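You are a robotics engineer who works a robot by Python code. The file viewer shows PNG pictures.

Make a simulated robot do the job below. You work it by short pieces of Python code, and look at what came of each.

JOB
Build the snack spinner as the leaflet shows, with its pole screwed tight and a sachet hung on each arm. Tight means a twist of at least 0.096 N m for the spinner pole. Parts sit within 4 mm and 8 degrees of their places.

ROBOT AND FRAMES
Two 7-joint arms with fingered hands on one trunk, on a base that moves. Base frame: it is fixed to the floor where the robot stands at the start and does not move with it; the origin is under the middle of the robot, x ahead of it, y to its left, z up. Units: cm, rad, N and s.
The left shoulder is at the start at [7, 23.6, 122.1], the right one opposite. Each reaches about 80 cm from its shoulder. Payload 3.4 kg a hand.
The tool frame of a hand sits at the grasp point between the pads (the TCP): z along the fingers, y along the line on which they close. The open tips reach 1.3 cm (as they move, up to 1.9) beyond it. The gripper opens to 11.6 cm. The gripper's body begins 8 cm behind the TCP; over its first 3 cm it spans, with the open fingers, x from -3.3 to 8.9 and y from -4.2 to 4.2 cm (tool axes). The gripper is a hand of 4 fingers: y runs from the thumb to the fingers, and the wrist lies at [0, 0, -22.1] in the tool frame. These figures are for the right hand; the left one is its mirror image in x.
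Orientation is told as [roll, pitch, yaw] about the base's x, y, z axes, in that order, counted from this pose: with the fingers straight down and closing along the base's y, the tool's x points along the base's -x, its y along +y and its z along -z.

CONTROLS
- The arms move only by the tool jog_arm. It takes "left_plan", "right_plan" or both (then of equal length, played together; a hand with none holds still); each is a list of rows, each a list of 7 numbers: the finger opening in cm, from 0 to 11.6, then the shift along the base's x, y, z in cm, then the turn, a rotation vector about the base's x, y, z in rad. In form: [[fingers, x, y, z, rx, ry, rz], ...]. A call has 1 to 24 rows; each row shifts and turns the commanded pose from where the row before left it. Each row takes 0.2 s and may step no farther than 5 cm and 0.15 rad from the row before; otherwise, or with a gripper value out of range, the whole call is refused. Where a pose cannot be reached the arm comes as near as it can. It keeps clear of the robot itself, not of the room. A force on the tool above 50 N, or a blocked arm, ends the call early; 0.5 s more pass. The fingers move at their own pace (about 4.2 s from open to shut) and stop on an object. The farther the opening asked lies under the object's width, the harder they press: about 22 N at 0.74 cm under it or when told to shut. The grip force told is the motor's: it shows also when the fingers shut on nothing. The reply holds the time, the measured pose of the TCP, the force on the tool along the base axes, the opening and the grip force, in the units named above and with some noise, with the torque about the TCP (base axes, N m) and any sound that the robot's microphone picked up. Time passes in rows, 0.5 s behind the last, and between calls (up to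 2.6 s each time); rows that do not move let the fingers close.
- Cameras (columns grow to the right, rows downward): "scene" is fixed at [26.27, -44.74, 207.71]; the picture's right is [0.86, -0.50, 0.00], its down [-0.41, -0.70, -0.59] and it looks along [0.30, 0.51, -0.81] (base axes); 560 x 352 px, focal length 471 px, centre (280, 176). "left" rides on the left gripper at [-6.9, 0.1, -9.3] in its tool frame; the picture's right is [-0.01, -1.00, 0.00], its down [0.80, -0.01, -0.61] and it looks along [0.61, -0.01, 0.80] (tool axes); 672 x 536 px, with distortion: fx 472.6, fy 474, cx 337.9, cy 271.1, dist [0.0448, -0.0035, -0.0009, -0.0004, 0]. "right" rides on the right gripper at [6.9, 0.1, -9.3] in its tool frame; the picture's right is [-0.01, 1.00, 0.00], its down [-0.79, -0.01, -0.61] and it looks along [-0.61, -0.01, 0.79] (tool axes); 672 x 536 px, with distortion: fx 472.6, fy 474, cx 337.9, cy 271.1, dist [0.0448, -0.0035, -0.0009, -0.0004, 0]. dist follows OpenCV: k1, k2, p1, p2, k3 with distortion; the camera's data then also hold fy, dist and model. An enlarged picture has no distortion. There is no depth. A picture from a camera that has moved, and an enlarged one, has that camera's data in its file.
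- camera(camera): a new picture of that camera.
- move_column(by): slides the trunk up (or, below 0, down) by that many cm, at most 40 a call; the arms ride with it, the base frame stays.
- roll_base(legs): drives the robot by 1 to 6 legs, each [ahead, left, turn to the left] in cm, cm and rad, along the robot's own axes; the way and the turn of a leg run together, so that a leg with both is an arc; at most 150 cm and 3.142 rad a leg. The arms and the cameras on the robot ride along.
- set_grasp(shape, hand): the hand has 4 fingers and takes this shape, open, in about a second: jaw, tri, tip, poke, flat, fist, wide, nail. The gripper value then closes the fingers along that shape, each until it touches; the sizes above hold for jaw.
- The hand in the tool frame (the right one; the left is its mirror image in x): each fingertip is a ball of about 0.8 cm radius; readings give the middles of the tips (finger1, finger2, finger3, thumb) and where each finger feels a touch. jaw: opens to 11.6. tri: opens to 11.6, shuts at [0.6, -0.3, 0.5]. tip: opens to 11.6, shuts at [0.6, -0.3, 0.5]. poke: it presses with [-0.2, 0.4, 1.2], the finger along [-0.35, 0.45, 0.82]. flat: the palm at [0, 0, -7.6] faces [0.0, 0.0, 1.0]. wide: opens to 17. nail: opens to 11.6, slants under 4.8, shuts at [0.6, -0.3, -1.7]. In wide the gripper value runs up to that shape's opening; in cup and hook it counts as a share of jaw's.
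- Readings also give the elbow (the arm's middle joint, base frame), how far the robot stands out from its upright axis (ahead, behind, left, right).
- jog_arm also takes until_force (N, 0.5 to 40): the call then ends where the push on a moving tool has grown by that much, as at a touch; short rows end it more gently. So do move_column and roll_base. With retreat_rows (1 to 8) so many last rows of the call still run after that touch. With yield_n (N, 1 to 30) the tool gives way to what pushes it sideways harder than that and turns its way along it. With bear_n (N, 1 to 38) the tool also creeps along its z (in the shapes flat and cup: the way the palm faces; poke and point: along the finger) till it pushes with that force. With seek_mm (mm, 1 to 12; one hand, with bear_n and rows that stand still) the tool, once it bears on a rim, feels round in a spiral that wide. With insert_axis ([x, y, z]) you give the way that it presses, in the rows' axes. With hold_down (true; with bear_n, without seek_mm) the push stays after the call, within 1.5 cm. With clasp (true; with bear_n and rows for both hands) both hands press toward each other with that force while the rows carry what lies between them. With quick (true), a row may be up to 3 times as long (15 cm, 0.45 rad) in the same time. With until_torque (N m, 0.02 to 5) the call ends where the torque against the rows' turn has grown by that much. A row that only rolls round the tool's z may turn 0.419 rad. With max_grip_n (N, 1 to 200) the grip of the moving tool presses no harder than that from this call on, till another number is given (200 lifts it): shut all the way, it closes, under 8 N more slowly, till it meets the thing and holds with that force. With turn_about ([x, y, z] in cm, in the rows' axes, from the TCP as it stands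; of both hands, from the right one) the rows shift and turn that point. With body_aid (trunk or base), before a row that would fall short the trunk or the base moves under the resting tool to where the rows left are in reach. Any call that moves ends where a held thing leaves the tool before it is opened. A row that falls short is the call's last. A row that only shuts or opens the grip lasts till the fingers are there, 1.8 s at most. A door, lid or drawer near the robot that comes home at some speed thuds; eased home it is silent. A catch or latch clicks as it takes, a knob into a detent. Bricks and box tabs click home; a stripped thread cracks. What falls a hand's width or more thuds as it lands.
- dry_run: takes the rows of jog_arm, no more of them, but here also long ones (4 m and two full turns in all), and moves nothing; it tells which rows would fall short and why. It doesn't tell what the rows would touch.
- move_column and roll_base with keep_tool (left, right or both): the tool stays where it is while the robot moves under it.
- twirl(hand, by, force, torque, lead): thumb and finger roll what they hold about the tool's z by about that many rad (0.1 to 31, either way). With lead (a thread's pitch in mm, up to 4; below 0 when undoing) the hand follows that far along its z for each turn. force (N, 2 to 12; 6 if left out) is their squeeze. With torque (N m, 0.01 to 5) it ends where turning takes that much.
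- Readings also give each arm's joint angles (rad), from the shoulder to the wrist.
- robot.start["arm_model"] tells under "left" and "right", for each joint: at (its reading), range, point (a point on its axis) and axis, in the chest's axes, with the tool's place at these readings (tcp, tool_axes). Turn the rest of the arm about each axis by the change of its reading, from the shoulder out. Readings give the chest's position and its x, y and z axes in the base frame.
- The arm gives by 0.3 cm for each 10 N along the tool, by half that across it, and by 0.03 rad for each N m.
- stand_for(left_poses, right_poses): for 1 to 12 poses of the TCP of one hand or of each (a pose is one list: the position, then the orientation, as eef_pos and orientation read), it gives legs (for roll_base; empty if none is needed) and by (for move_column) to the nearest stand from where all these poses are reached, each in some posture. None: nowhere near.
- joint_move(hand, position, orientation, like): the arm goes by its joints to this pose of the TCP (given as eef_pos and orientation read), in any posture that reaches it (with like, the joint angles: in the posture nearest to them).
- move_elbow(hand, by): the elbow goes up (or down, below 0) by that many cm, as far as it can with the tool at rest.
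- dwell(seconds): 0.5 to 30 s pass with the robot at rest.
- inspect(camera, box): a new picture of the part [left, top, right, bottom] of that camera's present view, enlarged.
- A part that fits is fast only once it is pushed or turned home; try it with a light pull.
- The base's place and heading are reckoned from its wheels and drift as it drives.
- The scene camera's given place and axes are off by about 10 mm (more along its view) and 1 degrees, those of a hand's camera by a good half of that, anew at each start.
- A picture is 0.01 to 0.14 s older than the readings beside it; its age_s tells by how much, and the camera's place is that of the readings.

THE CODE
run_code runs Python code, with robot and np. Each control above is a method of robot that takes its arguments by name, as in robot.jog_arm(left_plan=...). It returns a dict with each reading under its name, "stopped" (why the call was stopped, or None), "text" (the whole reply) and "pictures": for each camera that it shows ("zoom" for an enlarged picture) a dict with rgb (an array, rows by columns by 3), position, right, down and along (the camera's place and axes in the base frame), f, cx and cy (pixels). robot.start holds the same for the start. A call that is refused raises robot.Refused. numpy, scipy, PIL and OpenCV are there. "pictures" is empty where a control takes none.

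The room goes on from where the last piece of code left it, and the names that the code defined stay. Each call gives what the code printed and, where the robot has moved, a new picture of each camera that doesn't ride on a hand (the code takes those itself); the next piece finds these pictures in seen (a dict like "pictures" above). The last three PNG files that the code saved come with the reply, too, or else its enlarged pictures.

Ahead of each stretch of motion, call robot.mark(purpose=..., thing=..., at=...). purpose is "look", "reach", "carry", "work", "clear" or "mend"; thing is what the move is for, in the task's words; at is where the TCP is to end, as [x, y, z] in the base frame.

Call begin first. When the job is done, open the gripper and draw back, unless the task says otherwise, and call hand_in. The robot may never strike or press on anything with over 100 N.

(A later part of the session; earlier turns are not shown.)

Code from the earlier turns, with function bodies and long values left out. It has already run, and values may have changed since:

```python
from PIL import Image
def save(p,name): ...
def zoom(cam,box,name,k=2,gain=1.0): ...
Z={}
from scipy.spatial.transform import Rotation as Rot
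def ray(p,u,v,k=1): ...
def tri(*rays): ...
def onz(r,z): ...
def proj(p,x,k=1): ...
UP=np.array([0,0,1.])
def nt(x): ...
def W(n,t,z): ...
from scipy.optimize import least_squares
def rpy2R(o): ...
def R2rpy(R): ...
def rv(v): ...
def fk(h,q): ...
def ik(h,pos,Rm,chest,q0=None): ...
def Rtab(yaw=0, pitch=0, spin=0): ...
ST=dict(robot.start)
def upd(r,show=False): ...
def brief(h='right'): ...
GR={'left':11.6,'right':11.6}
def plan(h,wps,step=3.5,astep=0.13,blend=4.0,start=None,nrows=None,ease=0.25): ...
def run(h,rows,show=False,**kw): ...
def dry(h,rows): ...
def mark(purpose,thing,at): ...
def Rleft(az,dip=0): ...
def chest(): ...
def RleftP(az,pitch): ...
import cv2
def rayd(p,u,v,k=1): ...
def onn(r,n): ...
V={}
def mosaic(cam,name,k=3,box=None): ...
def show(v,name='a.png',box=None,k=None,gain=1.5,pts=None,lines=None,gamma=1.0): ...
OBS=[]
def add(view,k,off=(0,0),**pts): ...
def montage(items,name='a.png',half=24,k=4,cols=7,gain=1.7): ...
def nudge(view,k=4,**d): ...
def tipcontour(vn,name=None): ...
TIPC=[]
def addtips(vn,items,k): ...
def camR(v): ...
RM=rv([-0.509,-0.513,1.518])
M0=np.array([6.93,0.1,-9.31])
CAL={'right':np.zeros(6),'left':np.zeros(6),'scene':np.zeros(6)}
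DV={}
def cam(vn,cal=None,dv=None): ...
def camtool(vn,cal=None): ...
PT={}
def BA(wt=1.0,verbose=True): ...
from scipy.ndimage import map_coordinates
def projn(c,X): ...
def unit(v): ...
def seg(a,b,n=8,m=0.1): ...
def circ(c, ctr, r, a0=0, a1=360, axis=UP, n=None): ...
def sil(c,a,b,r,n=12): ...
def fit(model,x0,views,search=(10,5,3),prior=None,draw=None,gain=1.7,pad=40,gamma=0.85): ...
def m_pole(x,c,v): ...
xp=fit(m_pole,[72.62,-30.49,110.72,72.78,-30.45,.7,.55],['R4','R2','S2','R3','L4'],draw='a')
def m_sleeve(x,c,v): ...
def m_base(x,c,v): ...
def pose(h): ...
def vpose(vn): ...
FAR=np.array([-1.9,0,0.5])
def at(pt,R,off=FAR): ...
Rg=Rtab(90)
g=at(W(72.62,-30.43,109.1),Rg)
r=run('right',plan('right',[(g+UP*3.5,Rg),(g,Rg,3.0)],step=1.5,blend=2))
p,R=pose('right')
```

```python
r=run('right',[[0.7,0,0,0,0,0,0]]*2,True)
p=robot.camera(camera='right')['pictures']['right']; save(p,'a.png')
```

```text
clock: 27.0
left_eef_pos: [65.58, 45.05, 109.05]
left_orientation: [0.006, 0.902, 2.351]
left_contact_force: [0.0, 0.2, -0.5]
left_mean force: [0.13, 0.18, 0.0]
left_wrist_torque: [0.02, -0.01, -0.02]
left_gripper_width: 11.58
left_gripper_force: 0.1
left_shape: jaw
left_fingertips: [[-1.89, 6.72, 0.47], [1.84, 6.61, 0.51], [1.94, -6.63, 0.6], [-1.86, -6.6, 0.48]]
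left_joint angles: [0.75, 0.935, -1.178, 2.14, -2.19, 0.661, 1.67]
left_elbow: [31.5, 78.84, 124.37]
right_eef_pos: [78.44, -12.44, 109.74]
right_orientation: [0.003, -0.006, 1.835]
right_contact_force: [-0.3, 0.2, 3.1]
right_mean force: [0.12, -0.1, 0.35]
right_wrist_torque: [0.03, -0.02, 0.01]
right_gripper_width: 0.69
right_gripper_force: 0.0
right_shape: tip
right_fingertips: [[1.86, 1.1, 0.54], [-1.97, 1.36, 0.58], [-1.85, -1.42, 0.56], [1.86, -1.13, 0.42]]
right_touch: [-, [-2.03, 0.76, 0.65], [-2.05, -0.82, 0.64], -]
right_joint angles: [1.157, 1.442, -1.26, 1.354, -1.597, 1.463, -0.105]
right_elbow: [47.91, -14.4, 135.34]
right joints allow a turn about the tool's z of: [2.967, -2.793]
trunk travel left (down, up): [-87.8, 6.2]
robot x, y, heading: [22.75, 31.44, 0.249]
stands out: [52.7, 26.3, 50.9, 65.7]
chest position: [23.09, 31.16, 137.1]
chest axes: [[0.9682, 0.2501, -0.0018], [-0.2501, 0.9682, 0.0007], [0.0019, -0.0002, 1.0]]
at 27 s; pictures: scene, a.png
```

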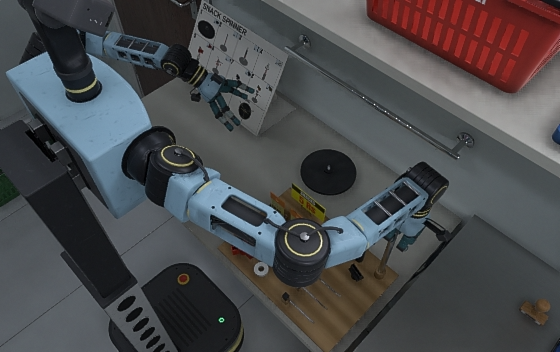

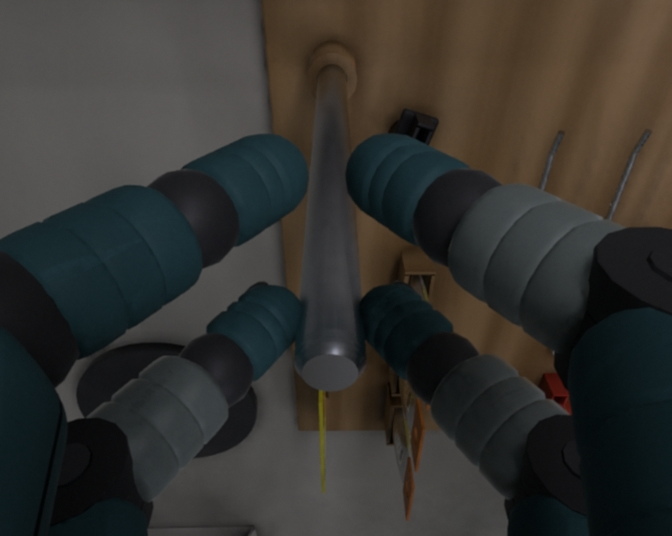

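```python
def brief(h='right'):
    p=np.array(ST[h+'_eef_pos'])
    print(h,'t',ST['clock'],'nt',nt(p).round(2),'rpy',ST[h+'_orientation'],'F',ST[h+'_contact_force'],'mean',ST.get(h+'_mean force'),'Tq',ST[h+'_wrist_torque'],'w',ST[h+'_gripper_width'],'gf',ST[h+'_gripper_force'],'q',ST[h+'_joint angles'],'\n   tips',ST[h+'_fingertips'],'touch',ST.get(h+'_touch'))
def upd(r,show=False):
    for k in [k for k in ST if 'touch' in k or 'mean' in k]: ST.pop(k)
    for k,v in r.items():
        if k not in('pictures',): ST[k]=v
    if show: print(r['text'])
    elif r.get('stopped'): print('STOPPED:',r['stopped'])
    return r
KNOWN=('clock','left_','right_','trunk travel','robot x','stands out','chest','right joints allow','left joints allow')
def run(h,rows,show=False,quiet=False,**kw):
    for i in range(0,len(rows),24):
        r=upd(robot.jog_arm(**{h+'_plan':[[float(x) for x in rw] for rw in rows[i:i+24]]},**kw),show)
        GR[h]=rows[i:i+24][-1][0]
        if not show:
            for ln in r['text'].split('\n'):
                if not ln.startswith(KNOWN): print('>>',ln)
        if r.get('stopped'): break
    if not show and not quiet: brief(h)
    return r
AX=np.array([89.98,3.14])
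mark('carry','spinner pole',at(W(*AX,111.6),Rtab(240)))
p,R=pose('right')
r=run('right',plan('right',[(p+UP*4.5,R)],step=1.2))
mosaic('right','R6',3,[200,0,470,420]); show('R6')
```

```text
right t 28.7 nt [ 72.64 -32.34 114.18] rpy [0.003, -0.004, 1.835] F [0.4, -0.2, -1.3] mean None Tq [-0.01, 0.04, 0.01] w 0.75 gf 0.1 q [1.222, 1.452, -1.201, 1.37, -1.614, 1.585, -0.099] 
   tips [[1.86, 1.1, 0.54], [-1.89, 1.26, 0.52], [-1.9, -1.47, 0.43], [1.83, -1.2, 0.52]] touch [None, [-1.87, 0.84, 0.53], [-1.9, -0.87, 0.45], None]
a.png box [0, 0, 810, 1260] k 0.8508
at 29 s; pictures: scene, a.png
```

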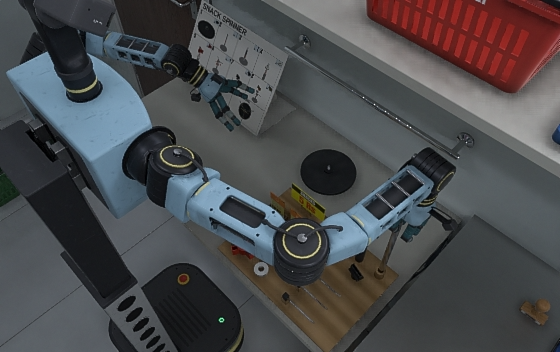

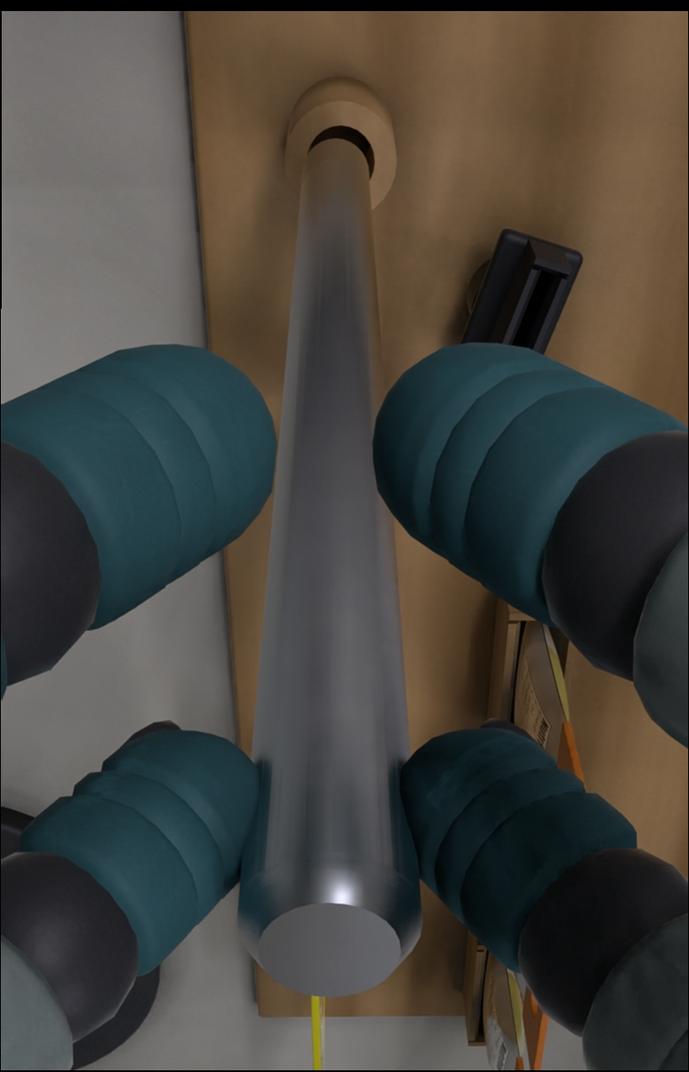

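```python
def planp(wps,off=FAR,h='right',start=None,**kw):
    p,R=start if start is not None else pose(h)
    rows=plan(h,wps,start=(p+R@off,R),**kw)
    for rw in rows:
        R2=rv(rw[4:])@R; rw[1:4]=list(np.array(rw[1:4])-(R2-R)@off); R=R2
    return rows
rows=planp([(W(83,-26,113.7),Rtab(130)),(W(*AX,112.6),Rtab(230))],step=2.5,astep=0.13,blend=6); print(len(rows)); dry('right',rows)
r=run('right',rows)
mosaic('right','R7',4,[250,0,420,420]); show('R7')
mosaic('left','L7',6,[300,0,412,340]); show('L7','b.png')
```

```text
24
every row is in reach
right fingertips at the last pose, as now bent (base frame): [[88.7, 29.2, 112.9], [87.3, 25.6, 112.9], [84.8, 26.8, 112.9], [86.6, 30.1, 112.9]]
right t 35.0 nt [ 91.14   4.43 113.44] rpy [-0.001, 0.002, -2.006] F [0.7, -0.7, -0.7] mean None Tq [0.04, 0.01, 0.0] w 0.75 gf 0.0 q [1.461, 0.41, -1.395, 0.946, -1.731, 1.613, -1.93] 
   tips [[1.86, 1.1, 0.54], [-1.89, 1.26, 0.52], [-1.98, -1.23, 0.49], [1.83, -1.2, 0.52]] touch [None, [-1.99, 0.82, 0.5], [-1.95, -0.77, 0.53], None]
a.png box [0, 0, 680, 1680] k 0.6381
b.png box [0, 0, 672, 2040] k 0.5255
at 35 s; pictures: scene, a.png, b.png
```

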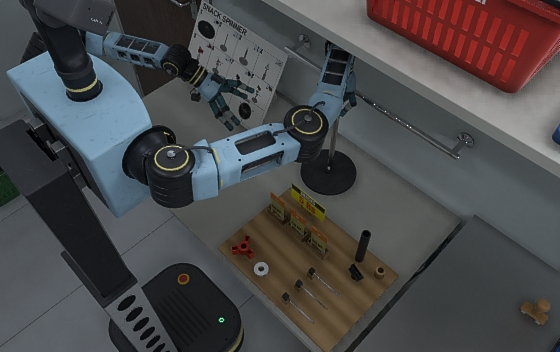

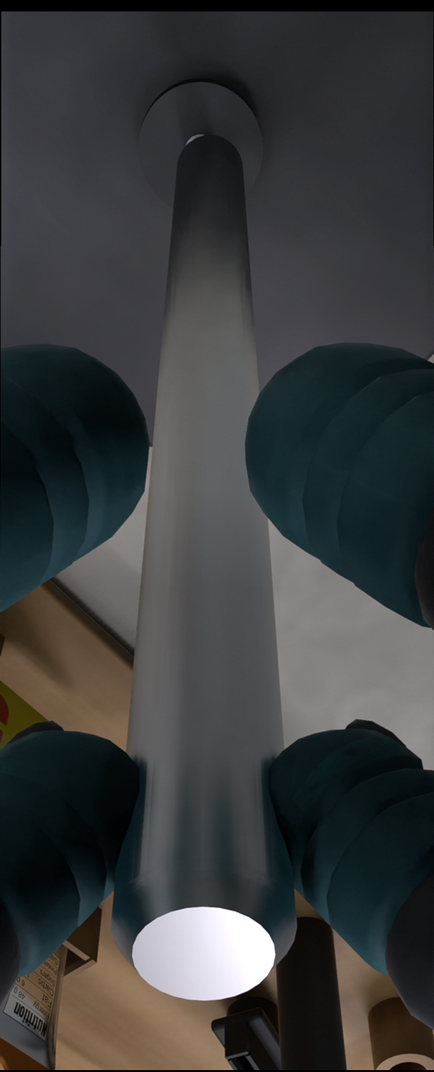

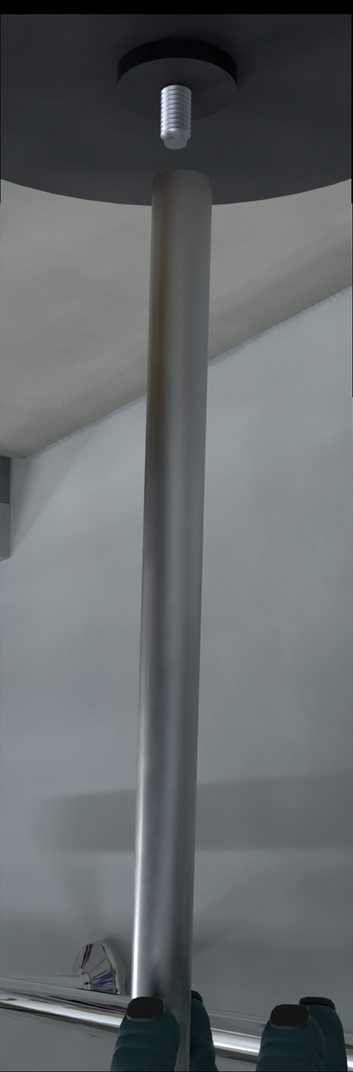

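```python
mosaic('scene','S7',6,[283,120,376,200])
def m_boss(x,c,v):
    P=lambda z:W(x[0],x[1],z)
    if v[0]=='R': return [circ(c,P(87.80),1.594,-80,80),circ(c,P(87.30),1.594,-40,40)]
    L=[circ(c,P(87.80),1.594,-70,70),circ(c,P(87.30),1.594,-70,70)]
    return L+sil(c,P(87.9),P(88.8),.4,6)
def anchor(vn,model,x0,pt,**kw):
    # turn the view a little so that a known thing lies at its known place
    DV.pop(vn,None); x=fit(model,x0,[vn],**kw); c=cam(vn); d=np.zeros(3); d[:min(3,len(x0))]=(x-x0)[:3]
    a=unit(pt+W(*d)-c['position']); b=unit(pt-c['position']); DV[vn]=np.r_[0,0,0,np.cross(a,b)]
for vn in('L7','S7','R7'): anchor(vn,m_boss,AX,W(*AX,87.8))
def m_p2(x,c,v):
    bot=W(*x[:3]); ax=unit(W(x[3],x[4],x[2]+24.1)-bot); top=bot+ax*24.1
    if v[0]=='L': return sil(c,bot+ax*.3,bot+ax*19,.8,25)+[circ(c,bot,.8,-60,60,ax)]
    if v[0]=='S': return sil(c,bot+ax*.3,bot+ax*7,.8,15)+[circ(c,bot,.8,-60,60,ax)]
    return sil(c,bot+ax*.5,bot+ax*12,.8,15)+[circ(c,bot,.8,-60,60,ax),circ(c,top,.6,axis=ax,n=8)]
x=fit(m_p2,[90.1,3.1,90.4,89.9,3.0],['L7','S7'],search=(14,6,3),draw='ab')
x=fit(m_p2,x,['R7'],search=(14,6,3),prior=[1,1,.02,1,1],draw='c')
p,R=pose('right'); print(nt(p+R@FAR),R2rpy(R))
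```

```text
fit [89.851  3.219] med 0.29 sd [0.005 0.006]
fit [90.304  3.368] med 0.05 sd [0.02  0.017]
fit [89.819  3.213] med 0.2 sd [0.006 0.005]
fit [90.252  3.081 90.155 90.188  2.758] med 0.27 sd [0.018 0.027 0.012 0.067 0.109]
a.png box [213, 282, 444, 1756] k 0.5427
b.png box [228, 131, 351, 309] k 4
fit [90.214  3.05  90.157 89.96   2.865] med 0.1 sd [0.005 0.005 0.015 0.012 0.014]
c.png box [170, 171, 467, 1601] k 0.5594
[ 89.966   2.945 112.698] [-0.     0.001 -2.006]
at 35 s; pictures: a.png, b.png, c.png
```

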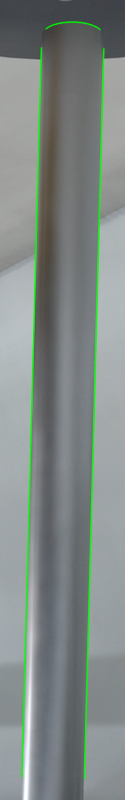

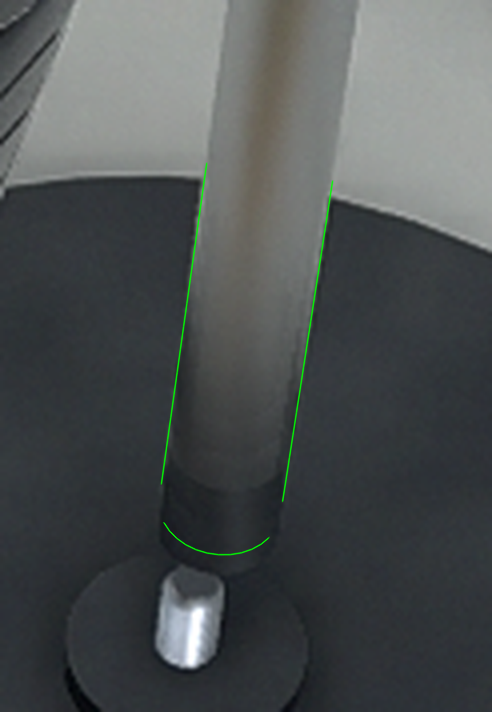

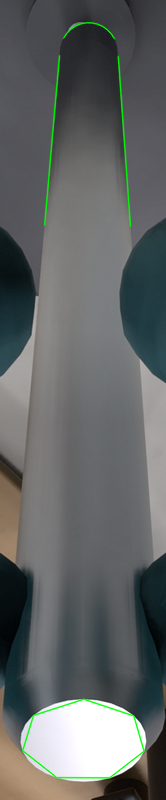

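```python
DV.pop('S7')
both=lambda x,c,v: m_p2(x,c,v)+m_boss(AX,c,v)
print(fit(m_boss,AX,['S7'],search=(2,2)))
x=fit(both,[90.2,3.05,90.15,89.96,2.87],['S7','L7','R7'],search=(5,3),draw='a')
for vn,nm,box in(('L7','b.png',[180,50,500,450]),('R7','c.png',[180,100,450,350])):
    c=cam(vn); show(vn,nm,box,k=2.5,gain=2.5,lines=[projn(c,l) for l in both(x,c,vn)])
```

```text
fit [89.999  3.156] med 0.04 sd [0.015 0.013]
[89.999  3.156]
fit [90.251  3.085 90.166 89.966  2.873] med 0.25 sd [0.005 0.006 0.005 0.005 0.005]
a.png box [204, 138, 349, 362] k 3.5714
b.png box [180, 50, 500, 450] k 2.5
c.png box [180, 100, 450, 350] k 2.5
at 35 s; pictures: a.png, b.png, c.png
```

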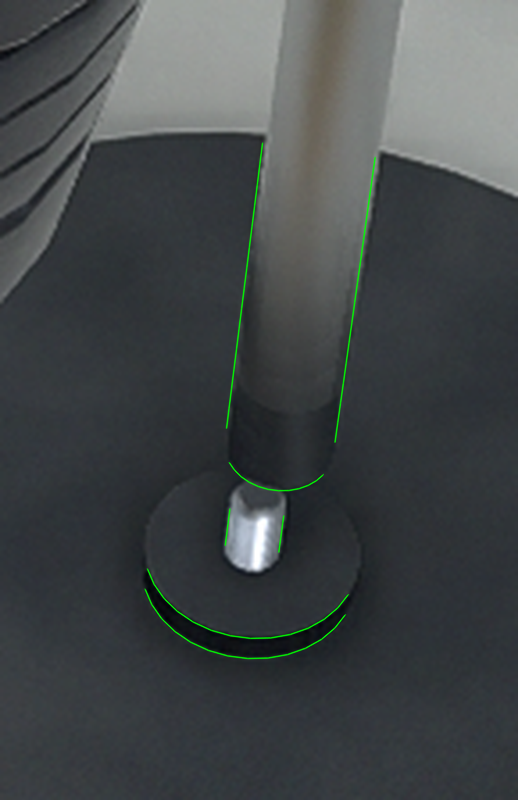

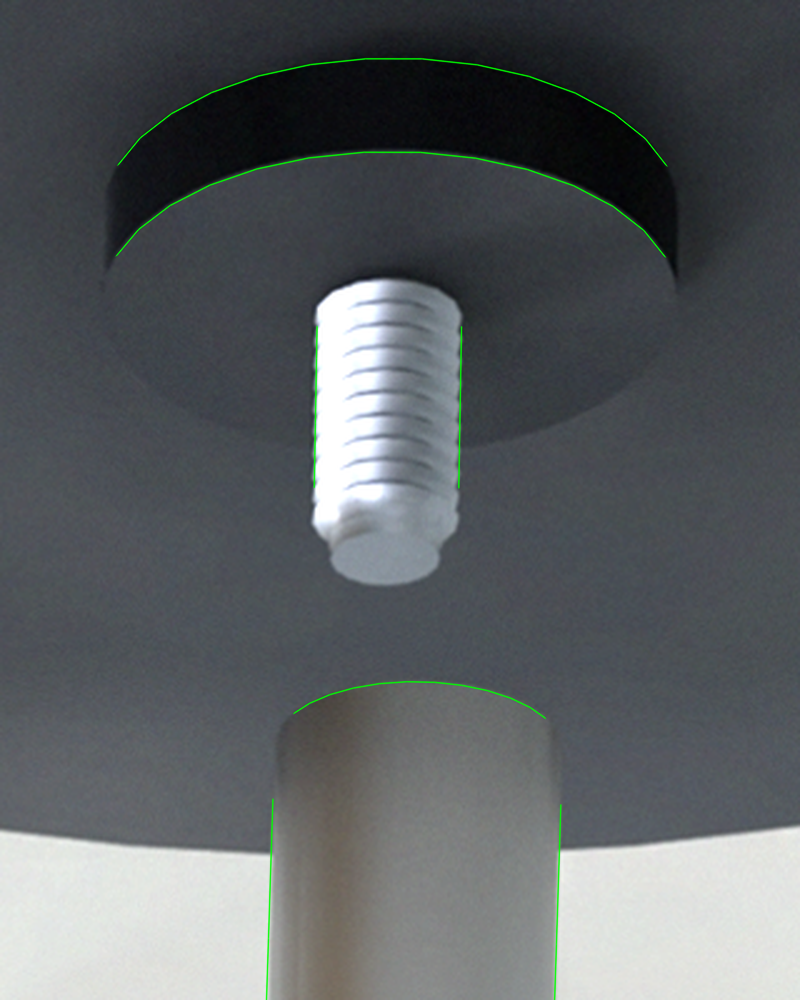

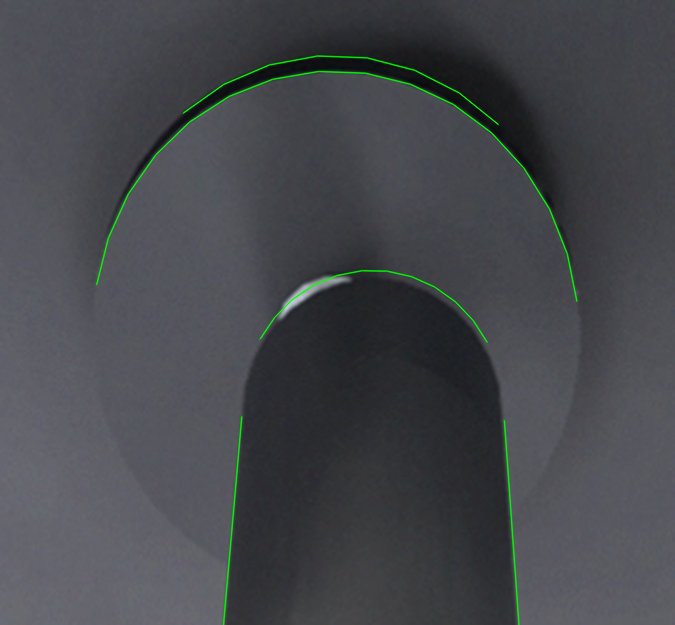

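```python
def rel(dn,dt,dz,n=3,g=None,rot=(0,0,0),hold=0,**kw):
    d=W(dn,dt,dz)/n; g=GR['right'] if g is None else g
    return run('right',[[g,*d,*(np.array(rot)/n)]]*n+[[g,0,0,0,0,0,0]]*hold,**kw)
rel(-.24,.08,-.7)
def polecheck(i,x):
    mosaic('right',f'R{i}',4,[250,0,420,420]);mosaic('left',f'L{i}',6,[300,0,412,340]);mosaic('scene',f'S{i}',6,[283,120,376,200])
    for vn in(f'L{i}',f'R{i}'): anchor(vn,m_boss,AX,W(*AX,87.8))
    x=fit(m_p2,x,[f'S{i}',f'L{i}',f'R{i}'],search=(8,5,3))
    fit(both,x,[f'S{i}'],search=(),draw='a')
    for vn,nm,box in((f'L{i}','b.png',[180,50,500,450]),(f'R{i}','c.png',[180,100,450,350])):
        c=cam(vn); show(vn,nm,box,k=2,gain=2.5,lines=[projn(c,l) for l in both(x,c,vn)])
    return x
x=polecheck(8,[89.98,3.14,89.46,89.72,2.95])
```

```text
right t 36.1 nt [ 90.82   4.52 112.66] rpy [0.001, 0.002, -2.006] F [-0.1, 0.7, -1.0] mean None Tq [0.01, -0.05, -0.03] w 0.75 gf 0.1 q [1.447, 0.421, -1.398, 0.969, -1.735, 1.602, -1.918] 
   tips [[1.86, 1.1, 0.54], [-1.89, 1.26, 0.52], [-1.98, -1.23, 0.49], [1.83, -1.2, 0.52]] touch [None, [-1.88, 0.81, 0.52], [-1.97, -0.75, 0.49], None]
fit [89.85   3.213] med 0.27 sd [0.005 0.006]
fit [89.778  3.272] med 0.14 sd [0.009 0.013]
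fit [89.916  3.171 89.483 89.794  3.093] med 0.6 sd [0.005 0.007 0.006 0.008 0.008]
a.png box [204, 148, 342, 362] k 3.7383
b.png box [180, 50, 500, 450] k 2
c.png box [180, 100, 450, 350] k 2
at 36 s; pictures: scene, a.png, b.png, c.png
```

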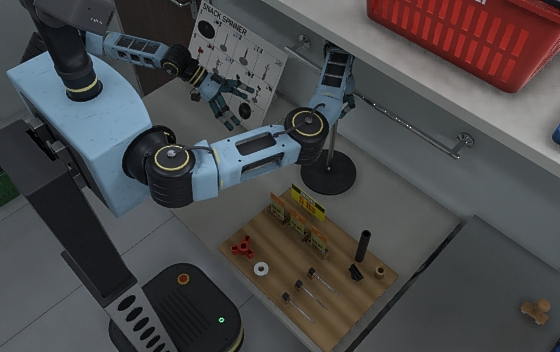

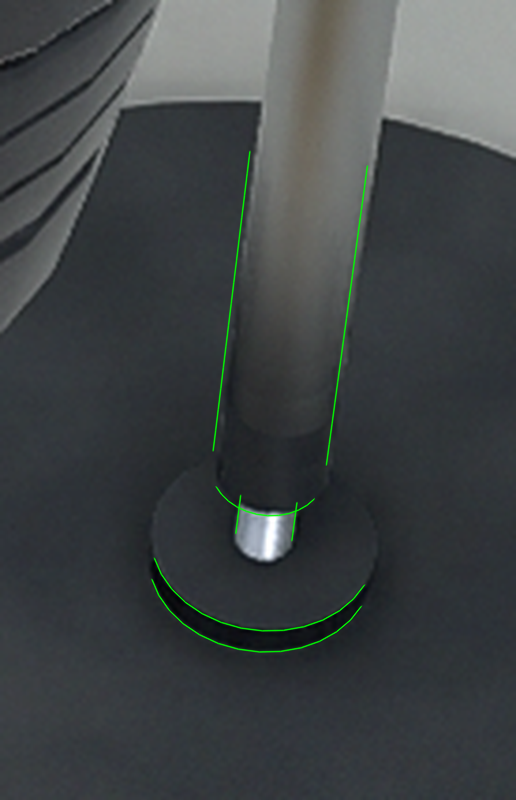

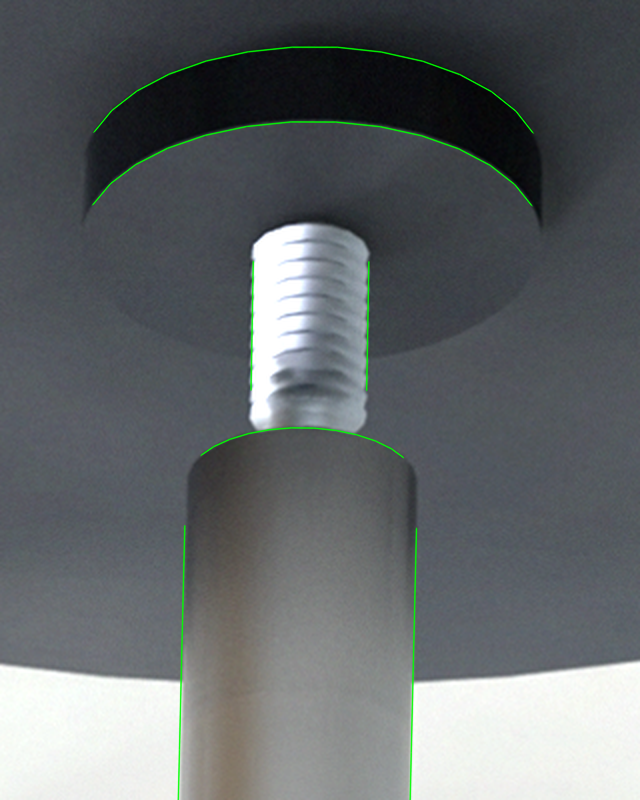

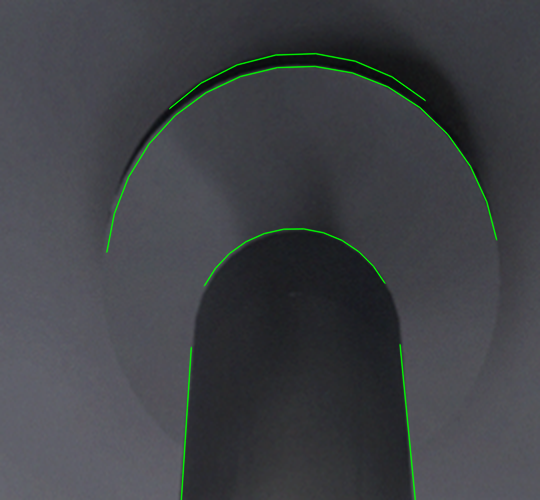

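```python
rows=[[0.7,*W(.02,-.005,-.1),0,0,0]]*2+[[0.7,0,0,-.1,0,0,0]]*14
r=run('right',rows,until_force=2.5)
p,R=pose('right'); print(nt(p+R@FAR))
x=polecheck(9,[89.98,3.14,p[2]-23.03,89.75,3.0])
```

```text
STOPPED: stopped in row 13 (right hand): the force on the tool changed by as much as was asked; the commanded pose now lies on the row's line, as far along as the tool got
>> stopped in row 13 (right hand): the force on the tool changed by as much as was asked; the commanded pose now lies on the row's line, as far along as the tool got
right t 39.3 nt [ 91.04   4.62 111.4 ] rpy [-0.001, 0.002, -2.006] F [1.1, 3.4, -1.8] mean None Tq [0.07, -0.04, 0.0] w 0.73 gf 0.0 q [1.429, 0.414, -1.405, 0.955, -1.74, 1.58, -1.923] 
   tips [[1.86, 1.1, 0.54], [-1.86, 1.23, 0.42], [-1.98, -1.23, 0.49], [1.83, -1.2, 0.52]] touch [None, [-1.85, 0.8, 0.5], [-1.96, -0.75, 0.5], None]
[ 89.745   3.194 111.028]
fit [89.878  3.172] med 0.23 sd [0.005 0.006]
fit [89.901  3.072] med 0.15 sd [0.012 0.011]
fit [89.98   3.149 88.653 90.005  3.16 ] med 0.28 sd [0.008 0.01  0.008 0.009 0.013]
a.png box [204, 157, 342, 362] k 3.9024
b.png box [180, 50, 500, 450] k 2
c.png box [180, 100, 450, 350] k 2
at 39 s; pictures: scene, a.png, b.png, c.png
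```

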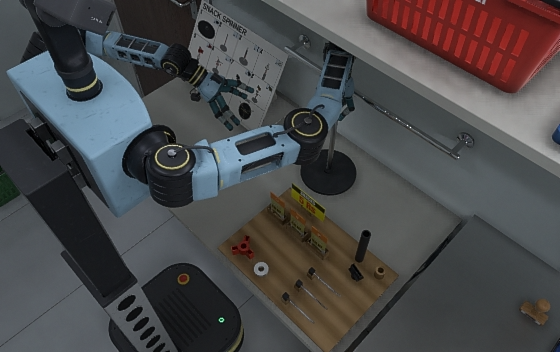

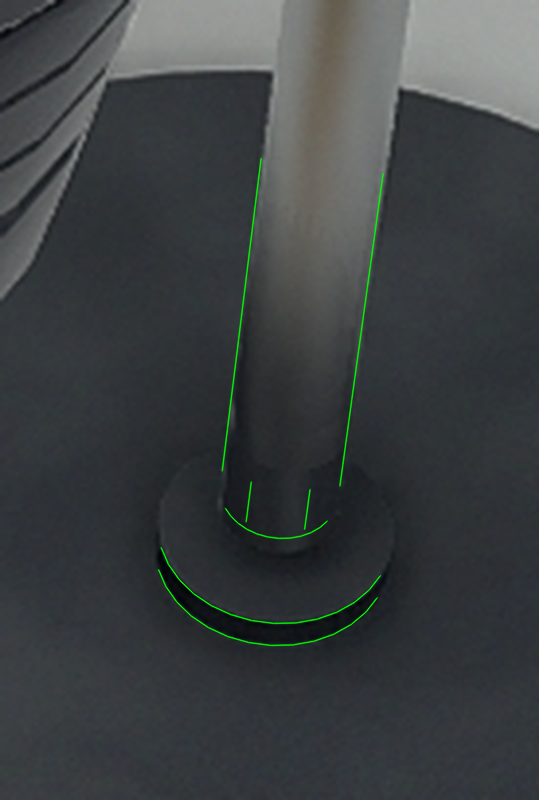

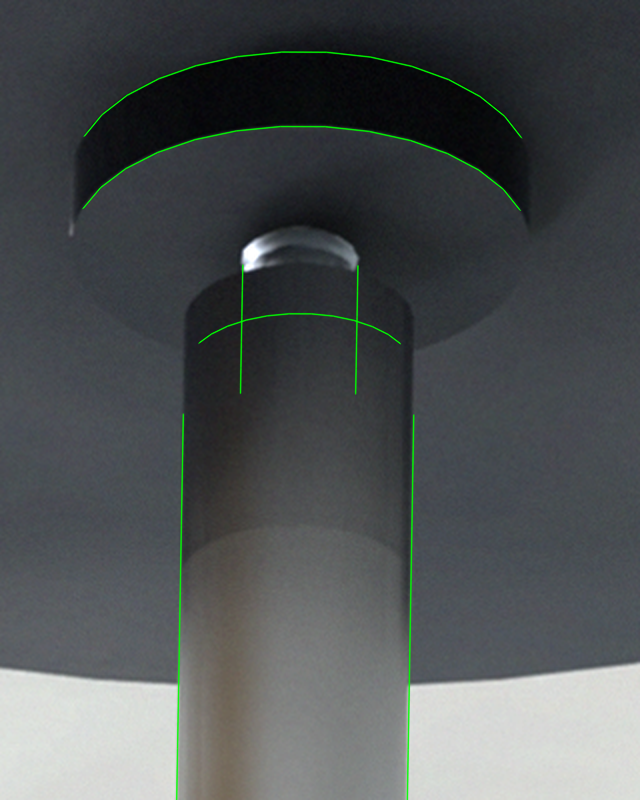

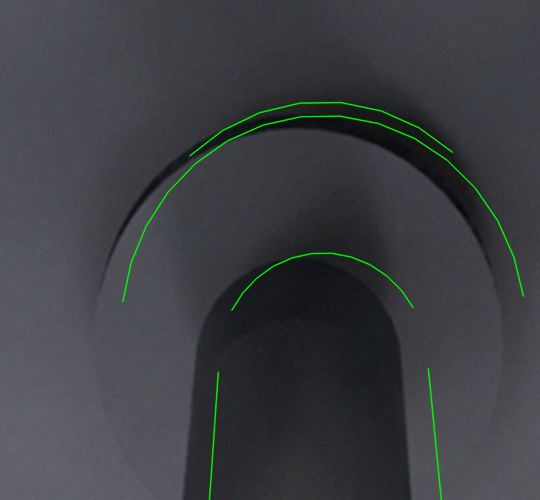

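```python
p,R=pose('right'); ta=R@np.array([-1.92,0,0])
mark('work','spinner pole',at(W(89.85,3.25,110.9),Rtab(-35)))
g=0.7
rows=[[g,*W(.05,.07,0),0,0,-0.1],[g,0,0,0,0,0,-0.2]]+[[g,0,0,0,0,0,-0.25]]*16+[[g,0,0,0,0,0,-0.2],[g,0,0,0,0,0,-0.1]]+[[g,0,0,0,0,0,0]]*2
try:
    r=run('right',rows,turn_about=[float(a) for a in ta],bear_n=2.5,until_torque=0.16)
except robot.Refused as e: print('refused',e)
```

```text
refused row 2 steps farther than a row can; nothing moved
at 39 s; pictures: scene
```

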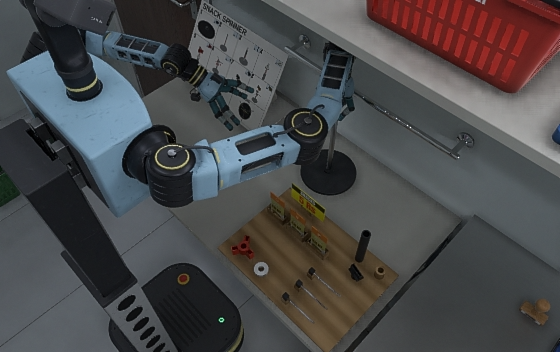

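```python
rows=[[g,*W(.05,.07,0),0,0,-0.1]]+[[g,0,0,0,0,0,-0.148]]*23
r=run('right',rows,turn_about=[float(a) for a in ta],bear_n=2.5,until_torque=0.16)
def gap(name='a.png'):
    z=zoom('left',[320,0,395,60],name,1,2.5); return z
gap()
p,R=pose('right'); print(nt(p+R@FAR))
save(robot.camera(camera='right')['pictures']['right'],'b.png')
```

```text
right t 44.6 nt [ 88.04   2.15 111.36] rpy [-0.004, 0.001, 0.774] F [-2.2, -0.1, 2.1] mean None Tq [0.03, 0.01, 0.03] w 0.71 gf 0.0 q [1.326, 0.562, -1.265, 1.192, -1.833, 1.649, 1.637] 
   tips [[1.86, 1.1, 0.54], [-1.86, 1.23, 0.42], [-1.98, -1.23, 0.49], [1.83, -1.2, 0.52]] touch [None, [-1.89, 0.8, 0.48], [-1.94, -0.82, 0.53], None]
[ 89.806   3.23  110.74 ]
at 45 s; pictures: scene, a.png, b.png
```

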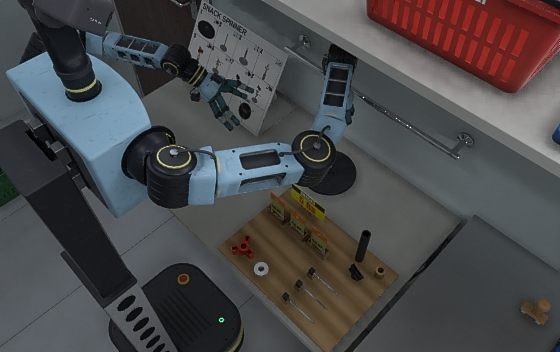

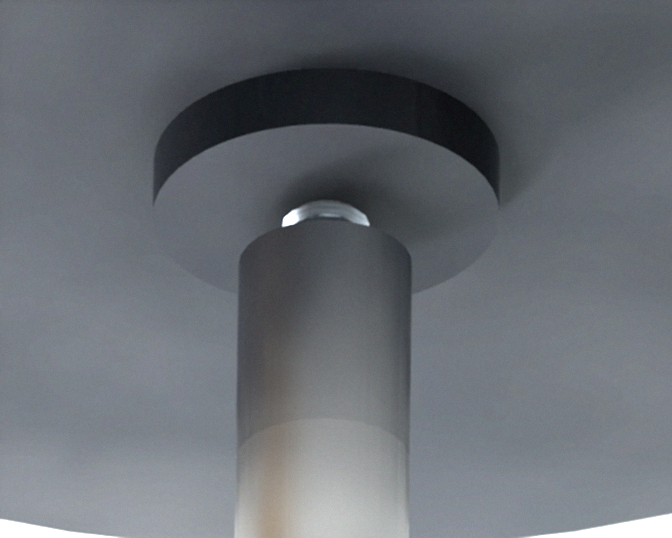

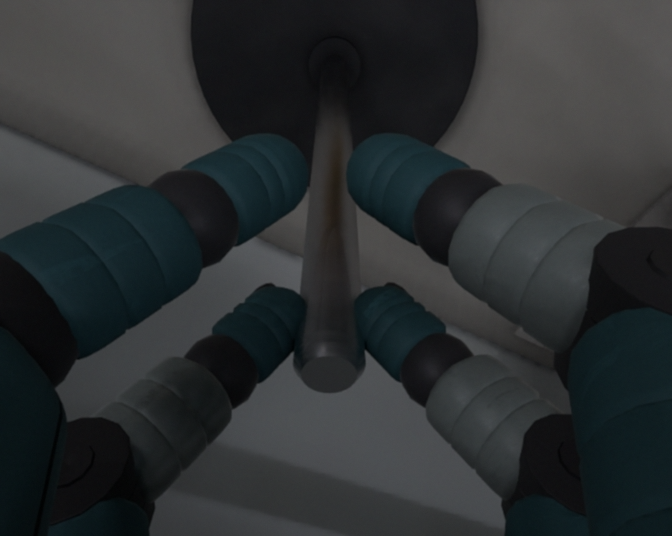

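```python
def gapof(vn,g0=0.4):
    anchor(vn,m_boss,AX,W(*AX,87.8))
    c=cam(vn); zs=np.arange(87.7,88.8,0.005); prof=[]
    for z in zs:
        Q=projn(c,circ(c,W(*AX,z),.79,-35,35,n=15))-.5
        prof.append(map_coordinates(V[vn]['sm'].mean(2),[Q[:,1],Q[:,0]],order=1))
    prof=np.array(prof); gr=np.abs(prof[6:]-prof[:-6]).mean(1); zz=zs[3:-3]-87.8
    from scipy.signal import find_peaks
    pk,_=find_peaks(gr,height=0.08); print(vn,[(round(zz[i],3),round(gr[i],2)) for i in pk])
mosaic('left','L10',6,[300,0,412,89]); gapof('L9');gapof('L10')
show('L9','a.png',[180,50,500,350],k=2.5,gain=2.5);show('L10','b.png',[180,50,500,350],k=2.5,gain=2.5)
```

```text
fit [89.878  3.172] med 0.23 sd [0.005 0.006]
L9 [(np.float64(0.03), np.float32(0.1)), (np.float64(0.085), np.float32(0.09)), (np.float64(0.155), np.float32(0.09)), (np.float64(0.31), np.float32(0.66)), (np.float64(0.36), np.float32(0.51)), (np.float64(0.385), np.float32(0.43)), (np.float64(0.405), np.float32(0.41)), (np.float64(0.42), np.float32(0.41)), (np.float64(0.43), np.float32(0.4)), (np.float64(0.445), np.float32(0.35)), (np.float64(0.505), np.float32(0.87))]
fit [89.961  3.129] med 0.25 sd [0.005 0.006]
L10 [(np.float64(0.035), np.float32(0.11)), (np.float64(0.05), np.float32(0.11)), (np.float64(0.09), np.float32(0.13)), (np.float64(0.315), np.float32(0.61)), (np.float64(0.325), np.float32(0.61)), (np.float64(0.39), np.float32(0.59)), (np.float64(0.435), np.float32(1.08))]
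a.png box [180, 50, 500, 350] k 2.5
b.png box [180, 50, 500, 350] k 2.5
at 45 s; pictures: a.png, b.png
```

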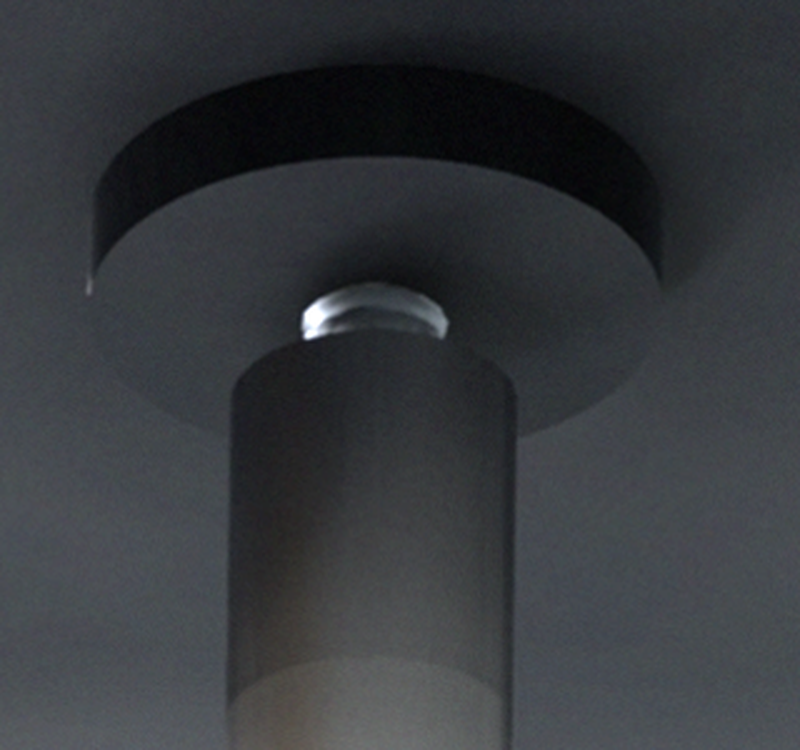

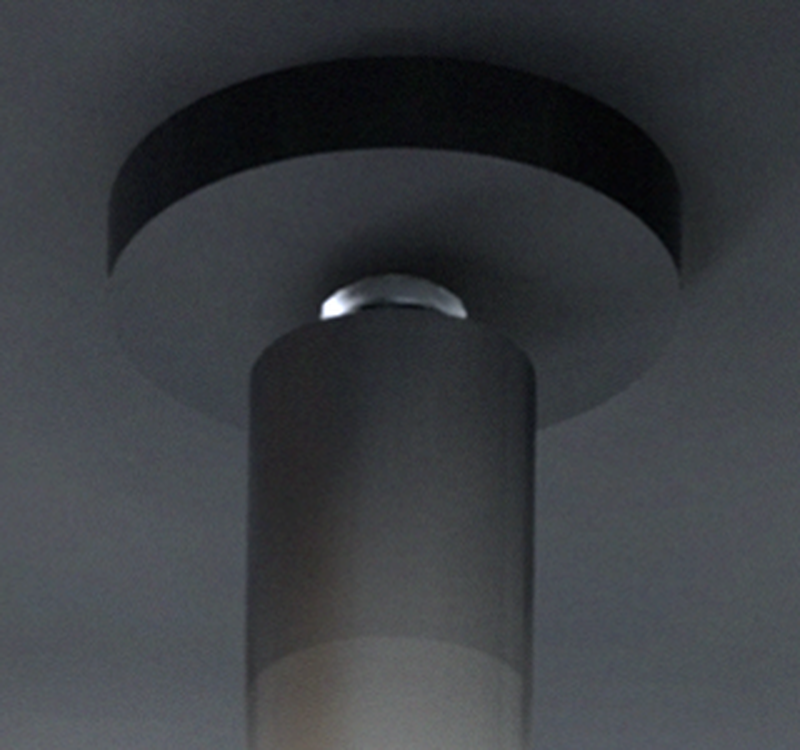

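```python
p,R=pose('right'); ta=R@np.array([-1.92,0,0])
LEAD=0.125/(2*np.pi)
rows=[[g,0,0,0,0,0,-0.148]]*8
r=run('right',rows+[[g,0,0,0,0,0,0]]+[[3.4,0,0,0,0,0,0]],turn_about=[float(a) for a in ta],until_torque=0.16)
turned=3.504+8*.148
def m_top(x,c,v):
    top=W(*x[:3]); return sil(c,top-UP*6,top-UP*.6,.798,10)+[circ(c,top,.6)]
def poletop(vn,z,draw=None):
    mosaic('right',vn,3,[224,150,448,440]); p,R=vpose(vn)
    x=fit(m_top,np.r_[nt(p+R@FAR)[:2],z],[vn],search=(30,12,5,3),draw=draw); print('pole in tool',R.T@(W(*x)-p)); return x
x=poletop('R11',112.3,'a')
mosaic('left','L11',6,[300,0,412,89]); gapof('L11')
mosaic('scene','S11',6,[283,143,376,201]); c=cam('S11'); show('S11','b.png',lines=[projn(c,l) for l in m_boss(AX,c,'S')],gain=2.5)
```

```text
right t 47.8 nt [ 88.23   4.19 111.26] rpy [-0.006, 0.003, -0.415] F [-0.1, 1.5, -1.6] mean [-2.14, 1.59, -3.6] Tq [0.02, 0.02, 0.05] w 3.14 gf 0.1 q [1.288, 0.497, -1.197, 1.169, -1.894, 1.686, 2.843] 
   tips [[1.93, 2.39, 0.45], [-1.83, 1.47, 0.04], [-1.91, -1.43, 0.09], [1.84, -2.46, 0.54]] touch [None, [-1.9, 0.95, 0.09], [-1.94, -0.65, 0.13], None]
fit [ 89.812   3.225 112.449] med 0.22 sd [0.013 0.011 0.014]
a.png box [175, 183, 471, 776] k 1.3491
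pole in tool [-1.925  0.043 -1.189]
fit [89.965  3.121] med 0.22 sd [0.006 0.006]
L11 [(np.float64(0.025), np.float32(0.12)), (np.float64(0.075), np.float32(0.13)), (np.float64(0.165), np.float32(0.09)), (np.float64(0.185), np.float32(0.08)), (np.float64(0.315), np.float32(0.63)), (np.float64(0.325), np.float32(0.63)), (np.float64(0.41), np.float32(1.14))]
b.png box [0, 0, 558, 348] k 2.4086
at 48 s; pictures: scene, a.png, b.png
```

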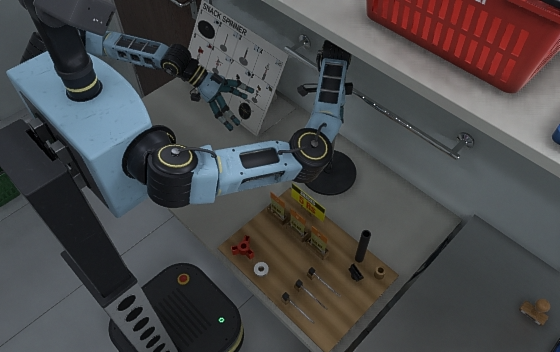

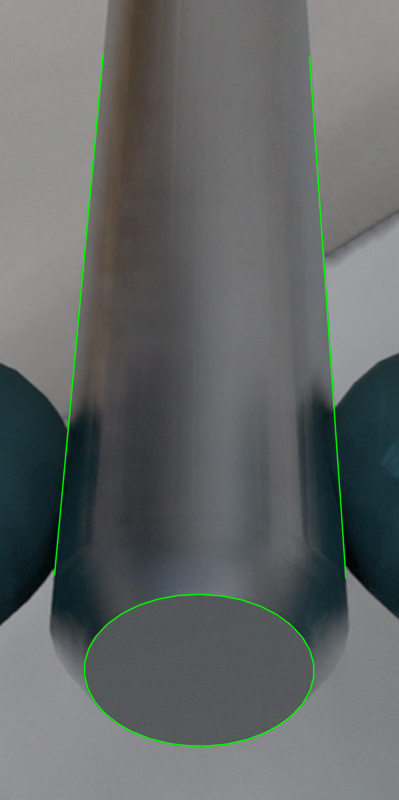

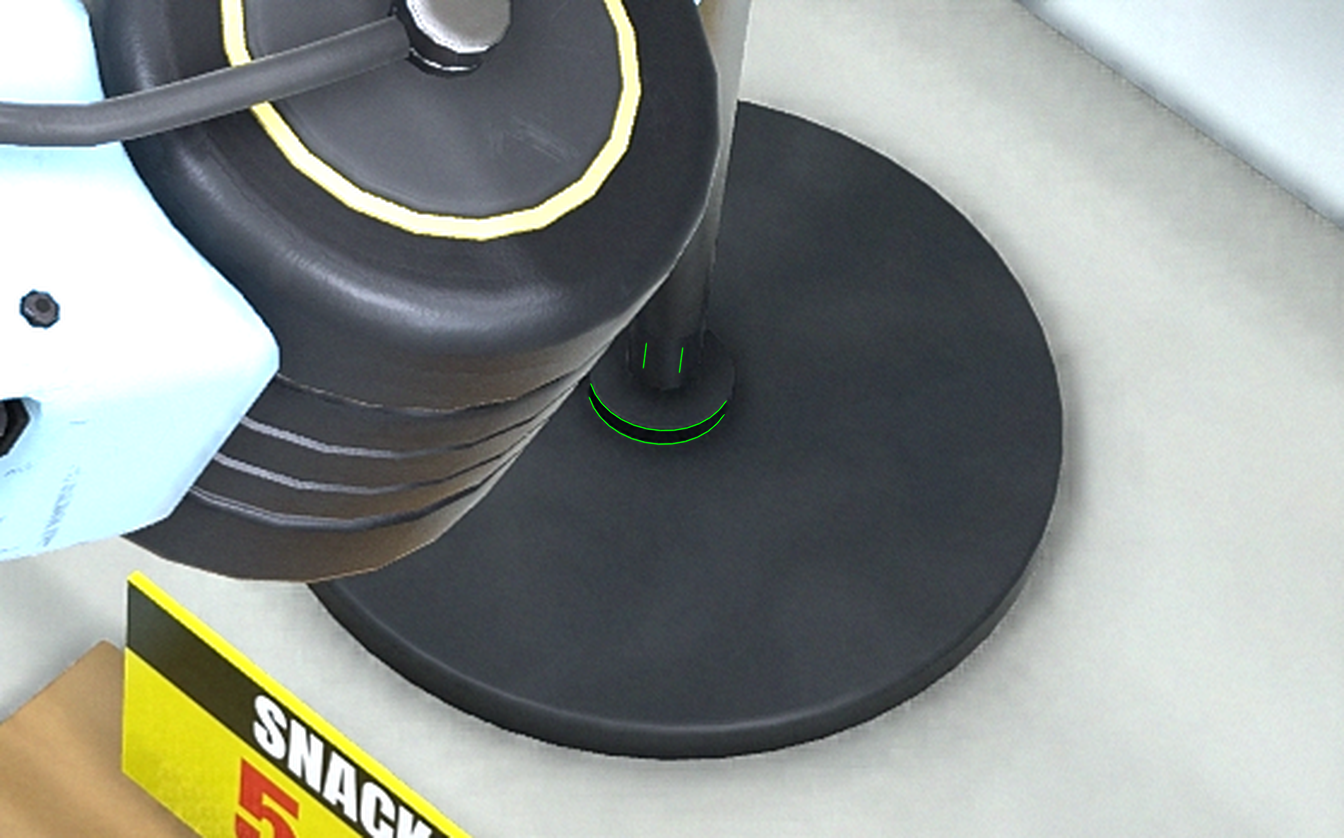

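```python
p=robot.camera(camera='right')['pictures']['right']; Image.fromarray(np.clip(p['rgb']*1.8,0,255).astype(np.uint8)).resize((1344,1072)).save('a.png')
z=zoom('left',[230,260,480,460],'b.png',2,1.8)
```

```text
at 48 s; pictures: a.png, b.png
```

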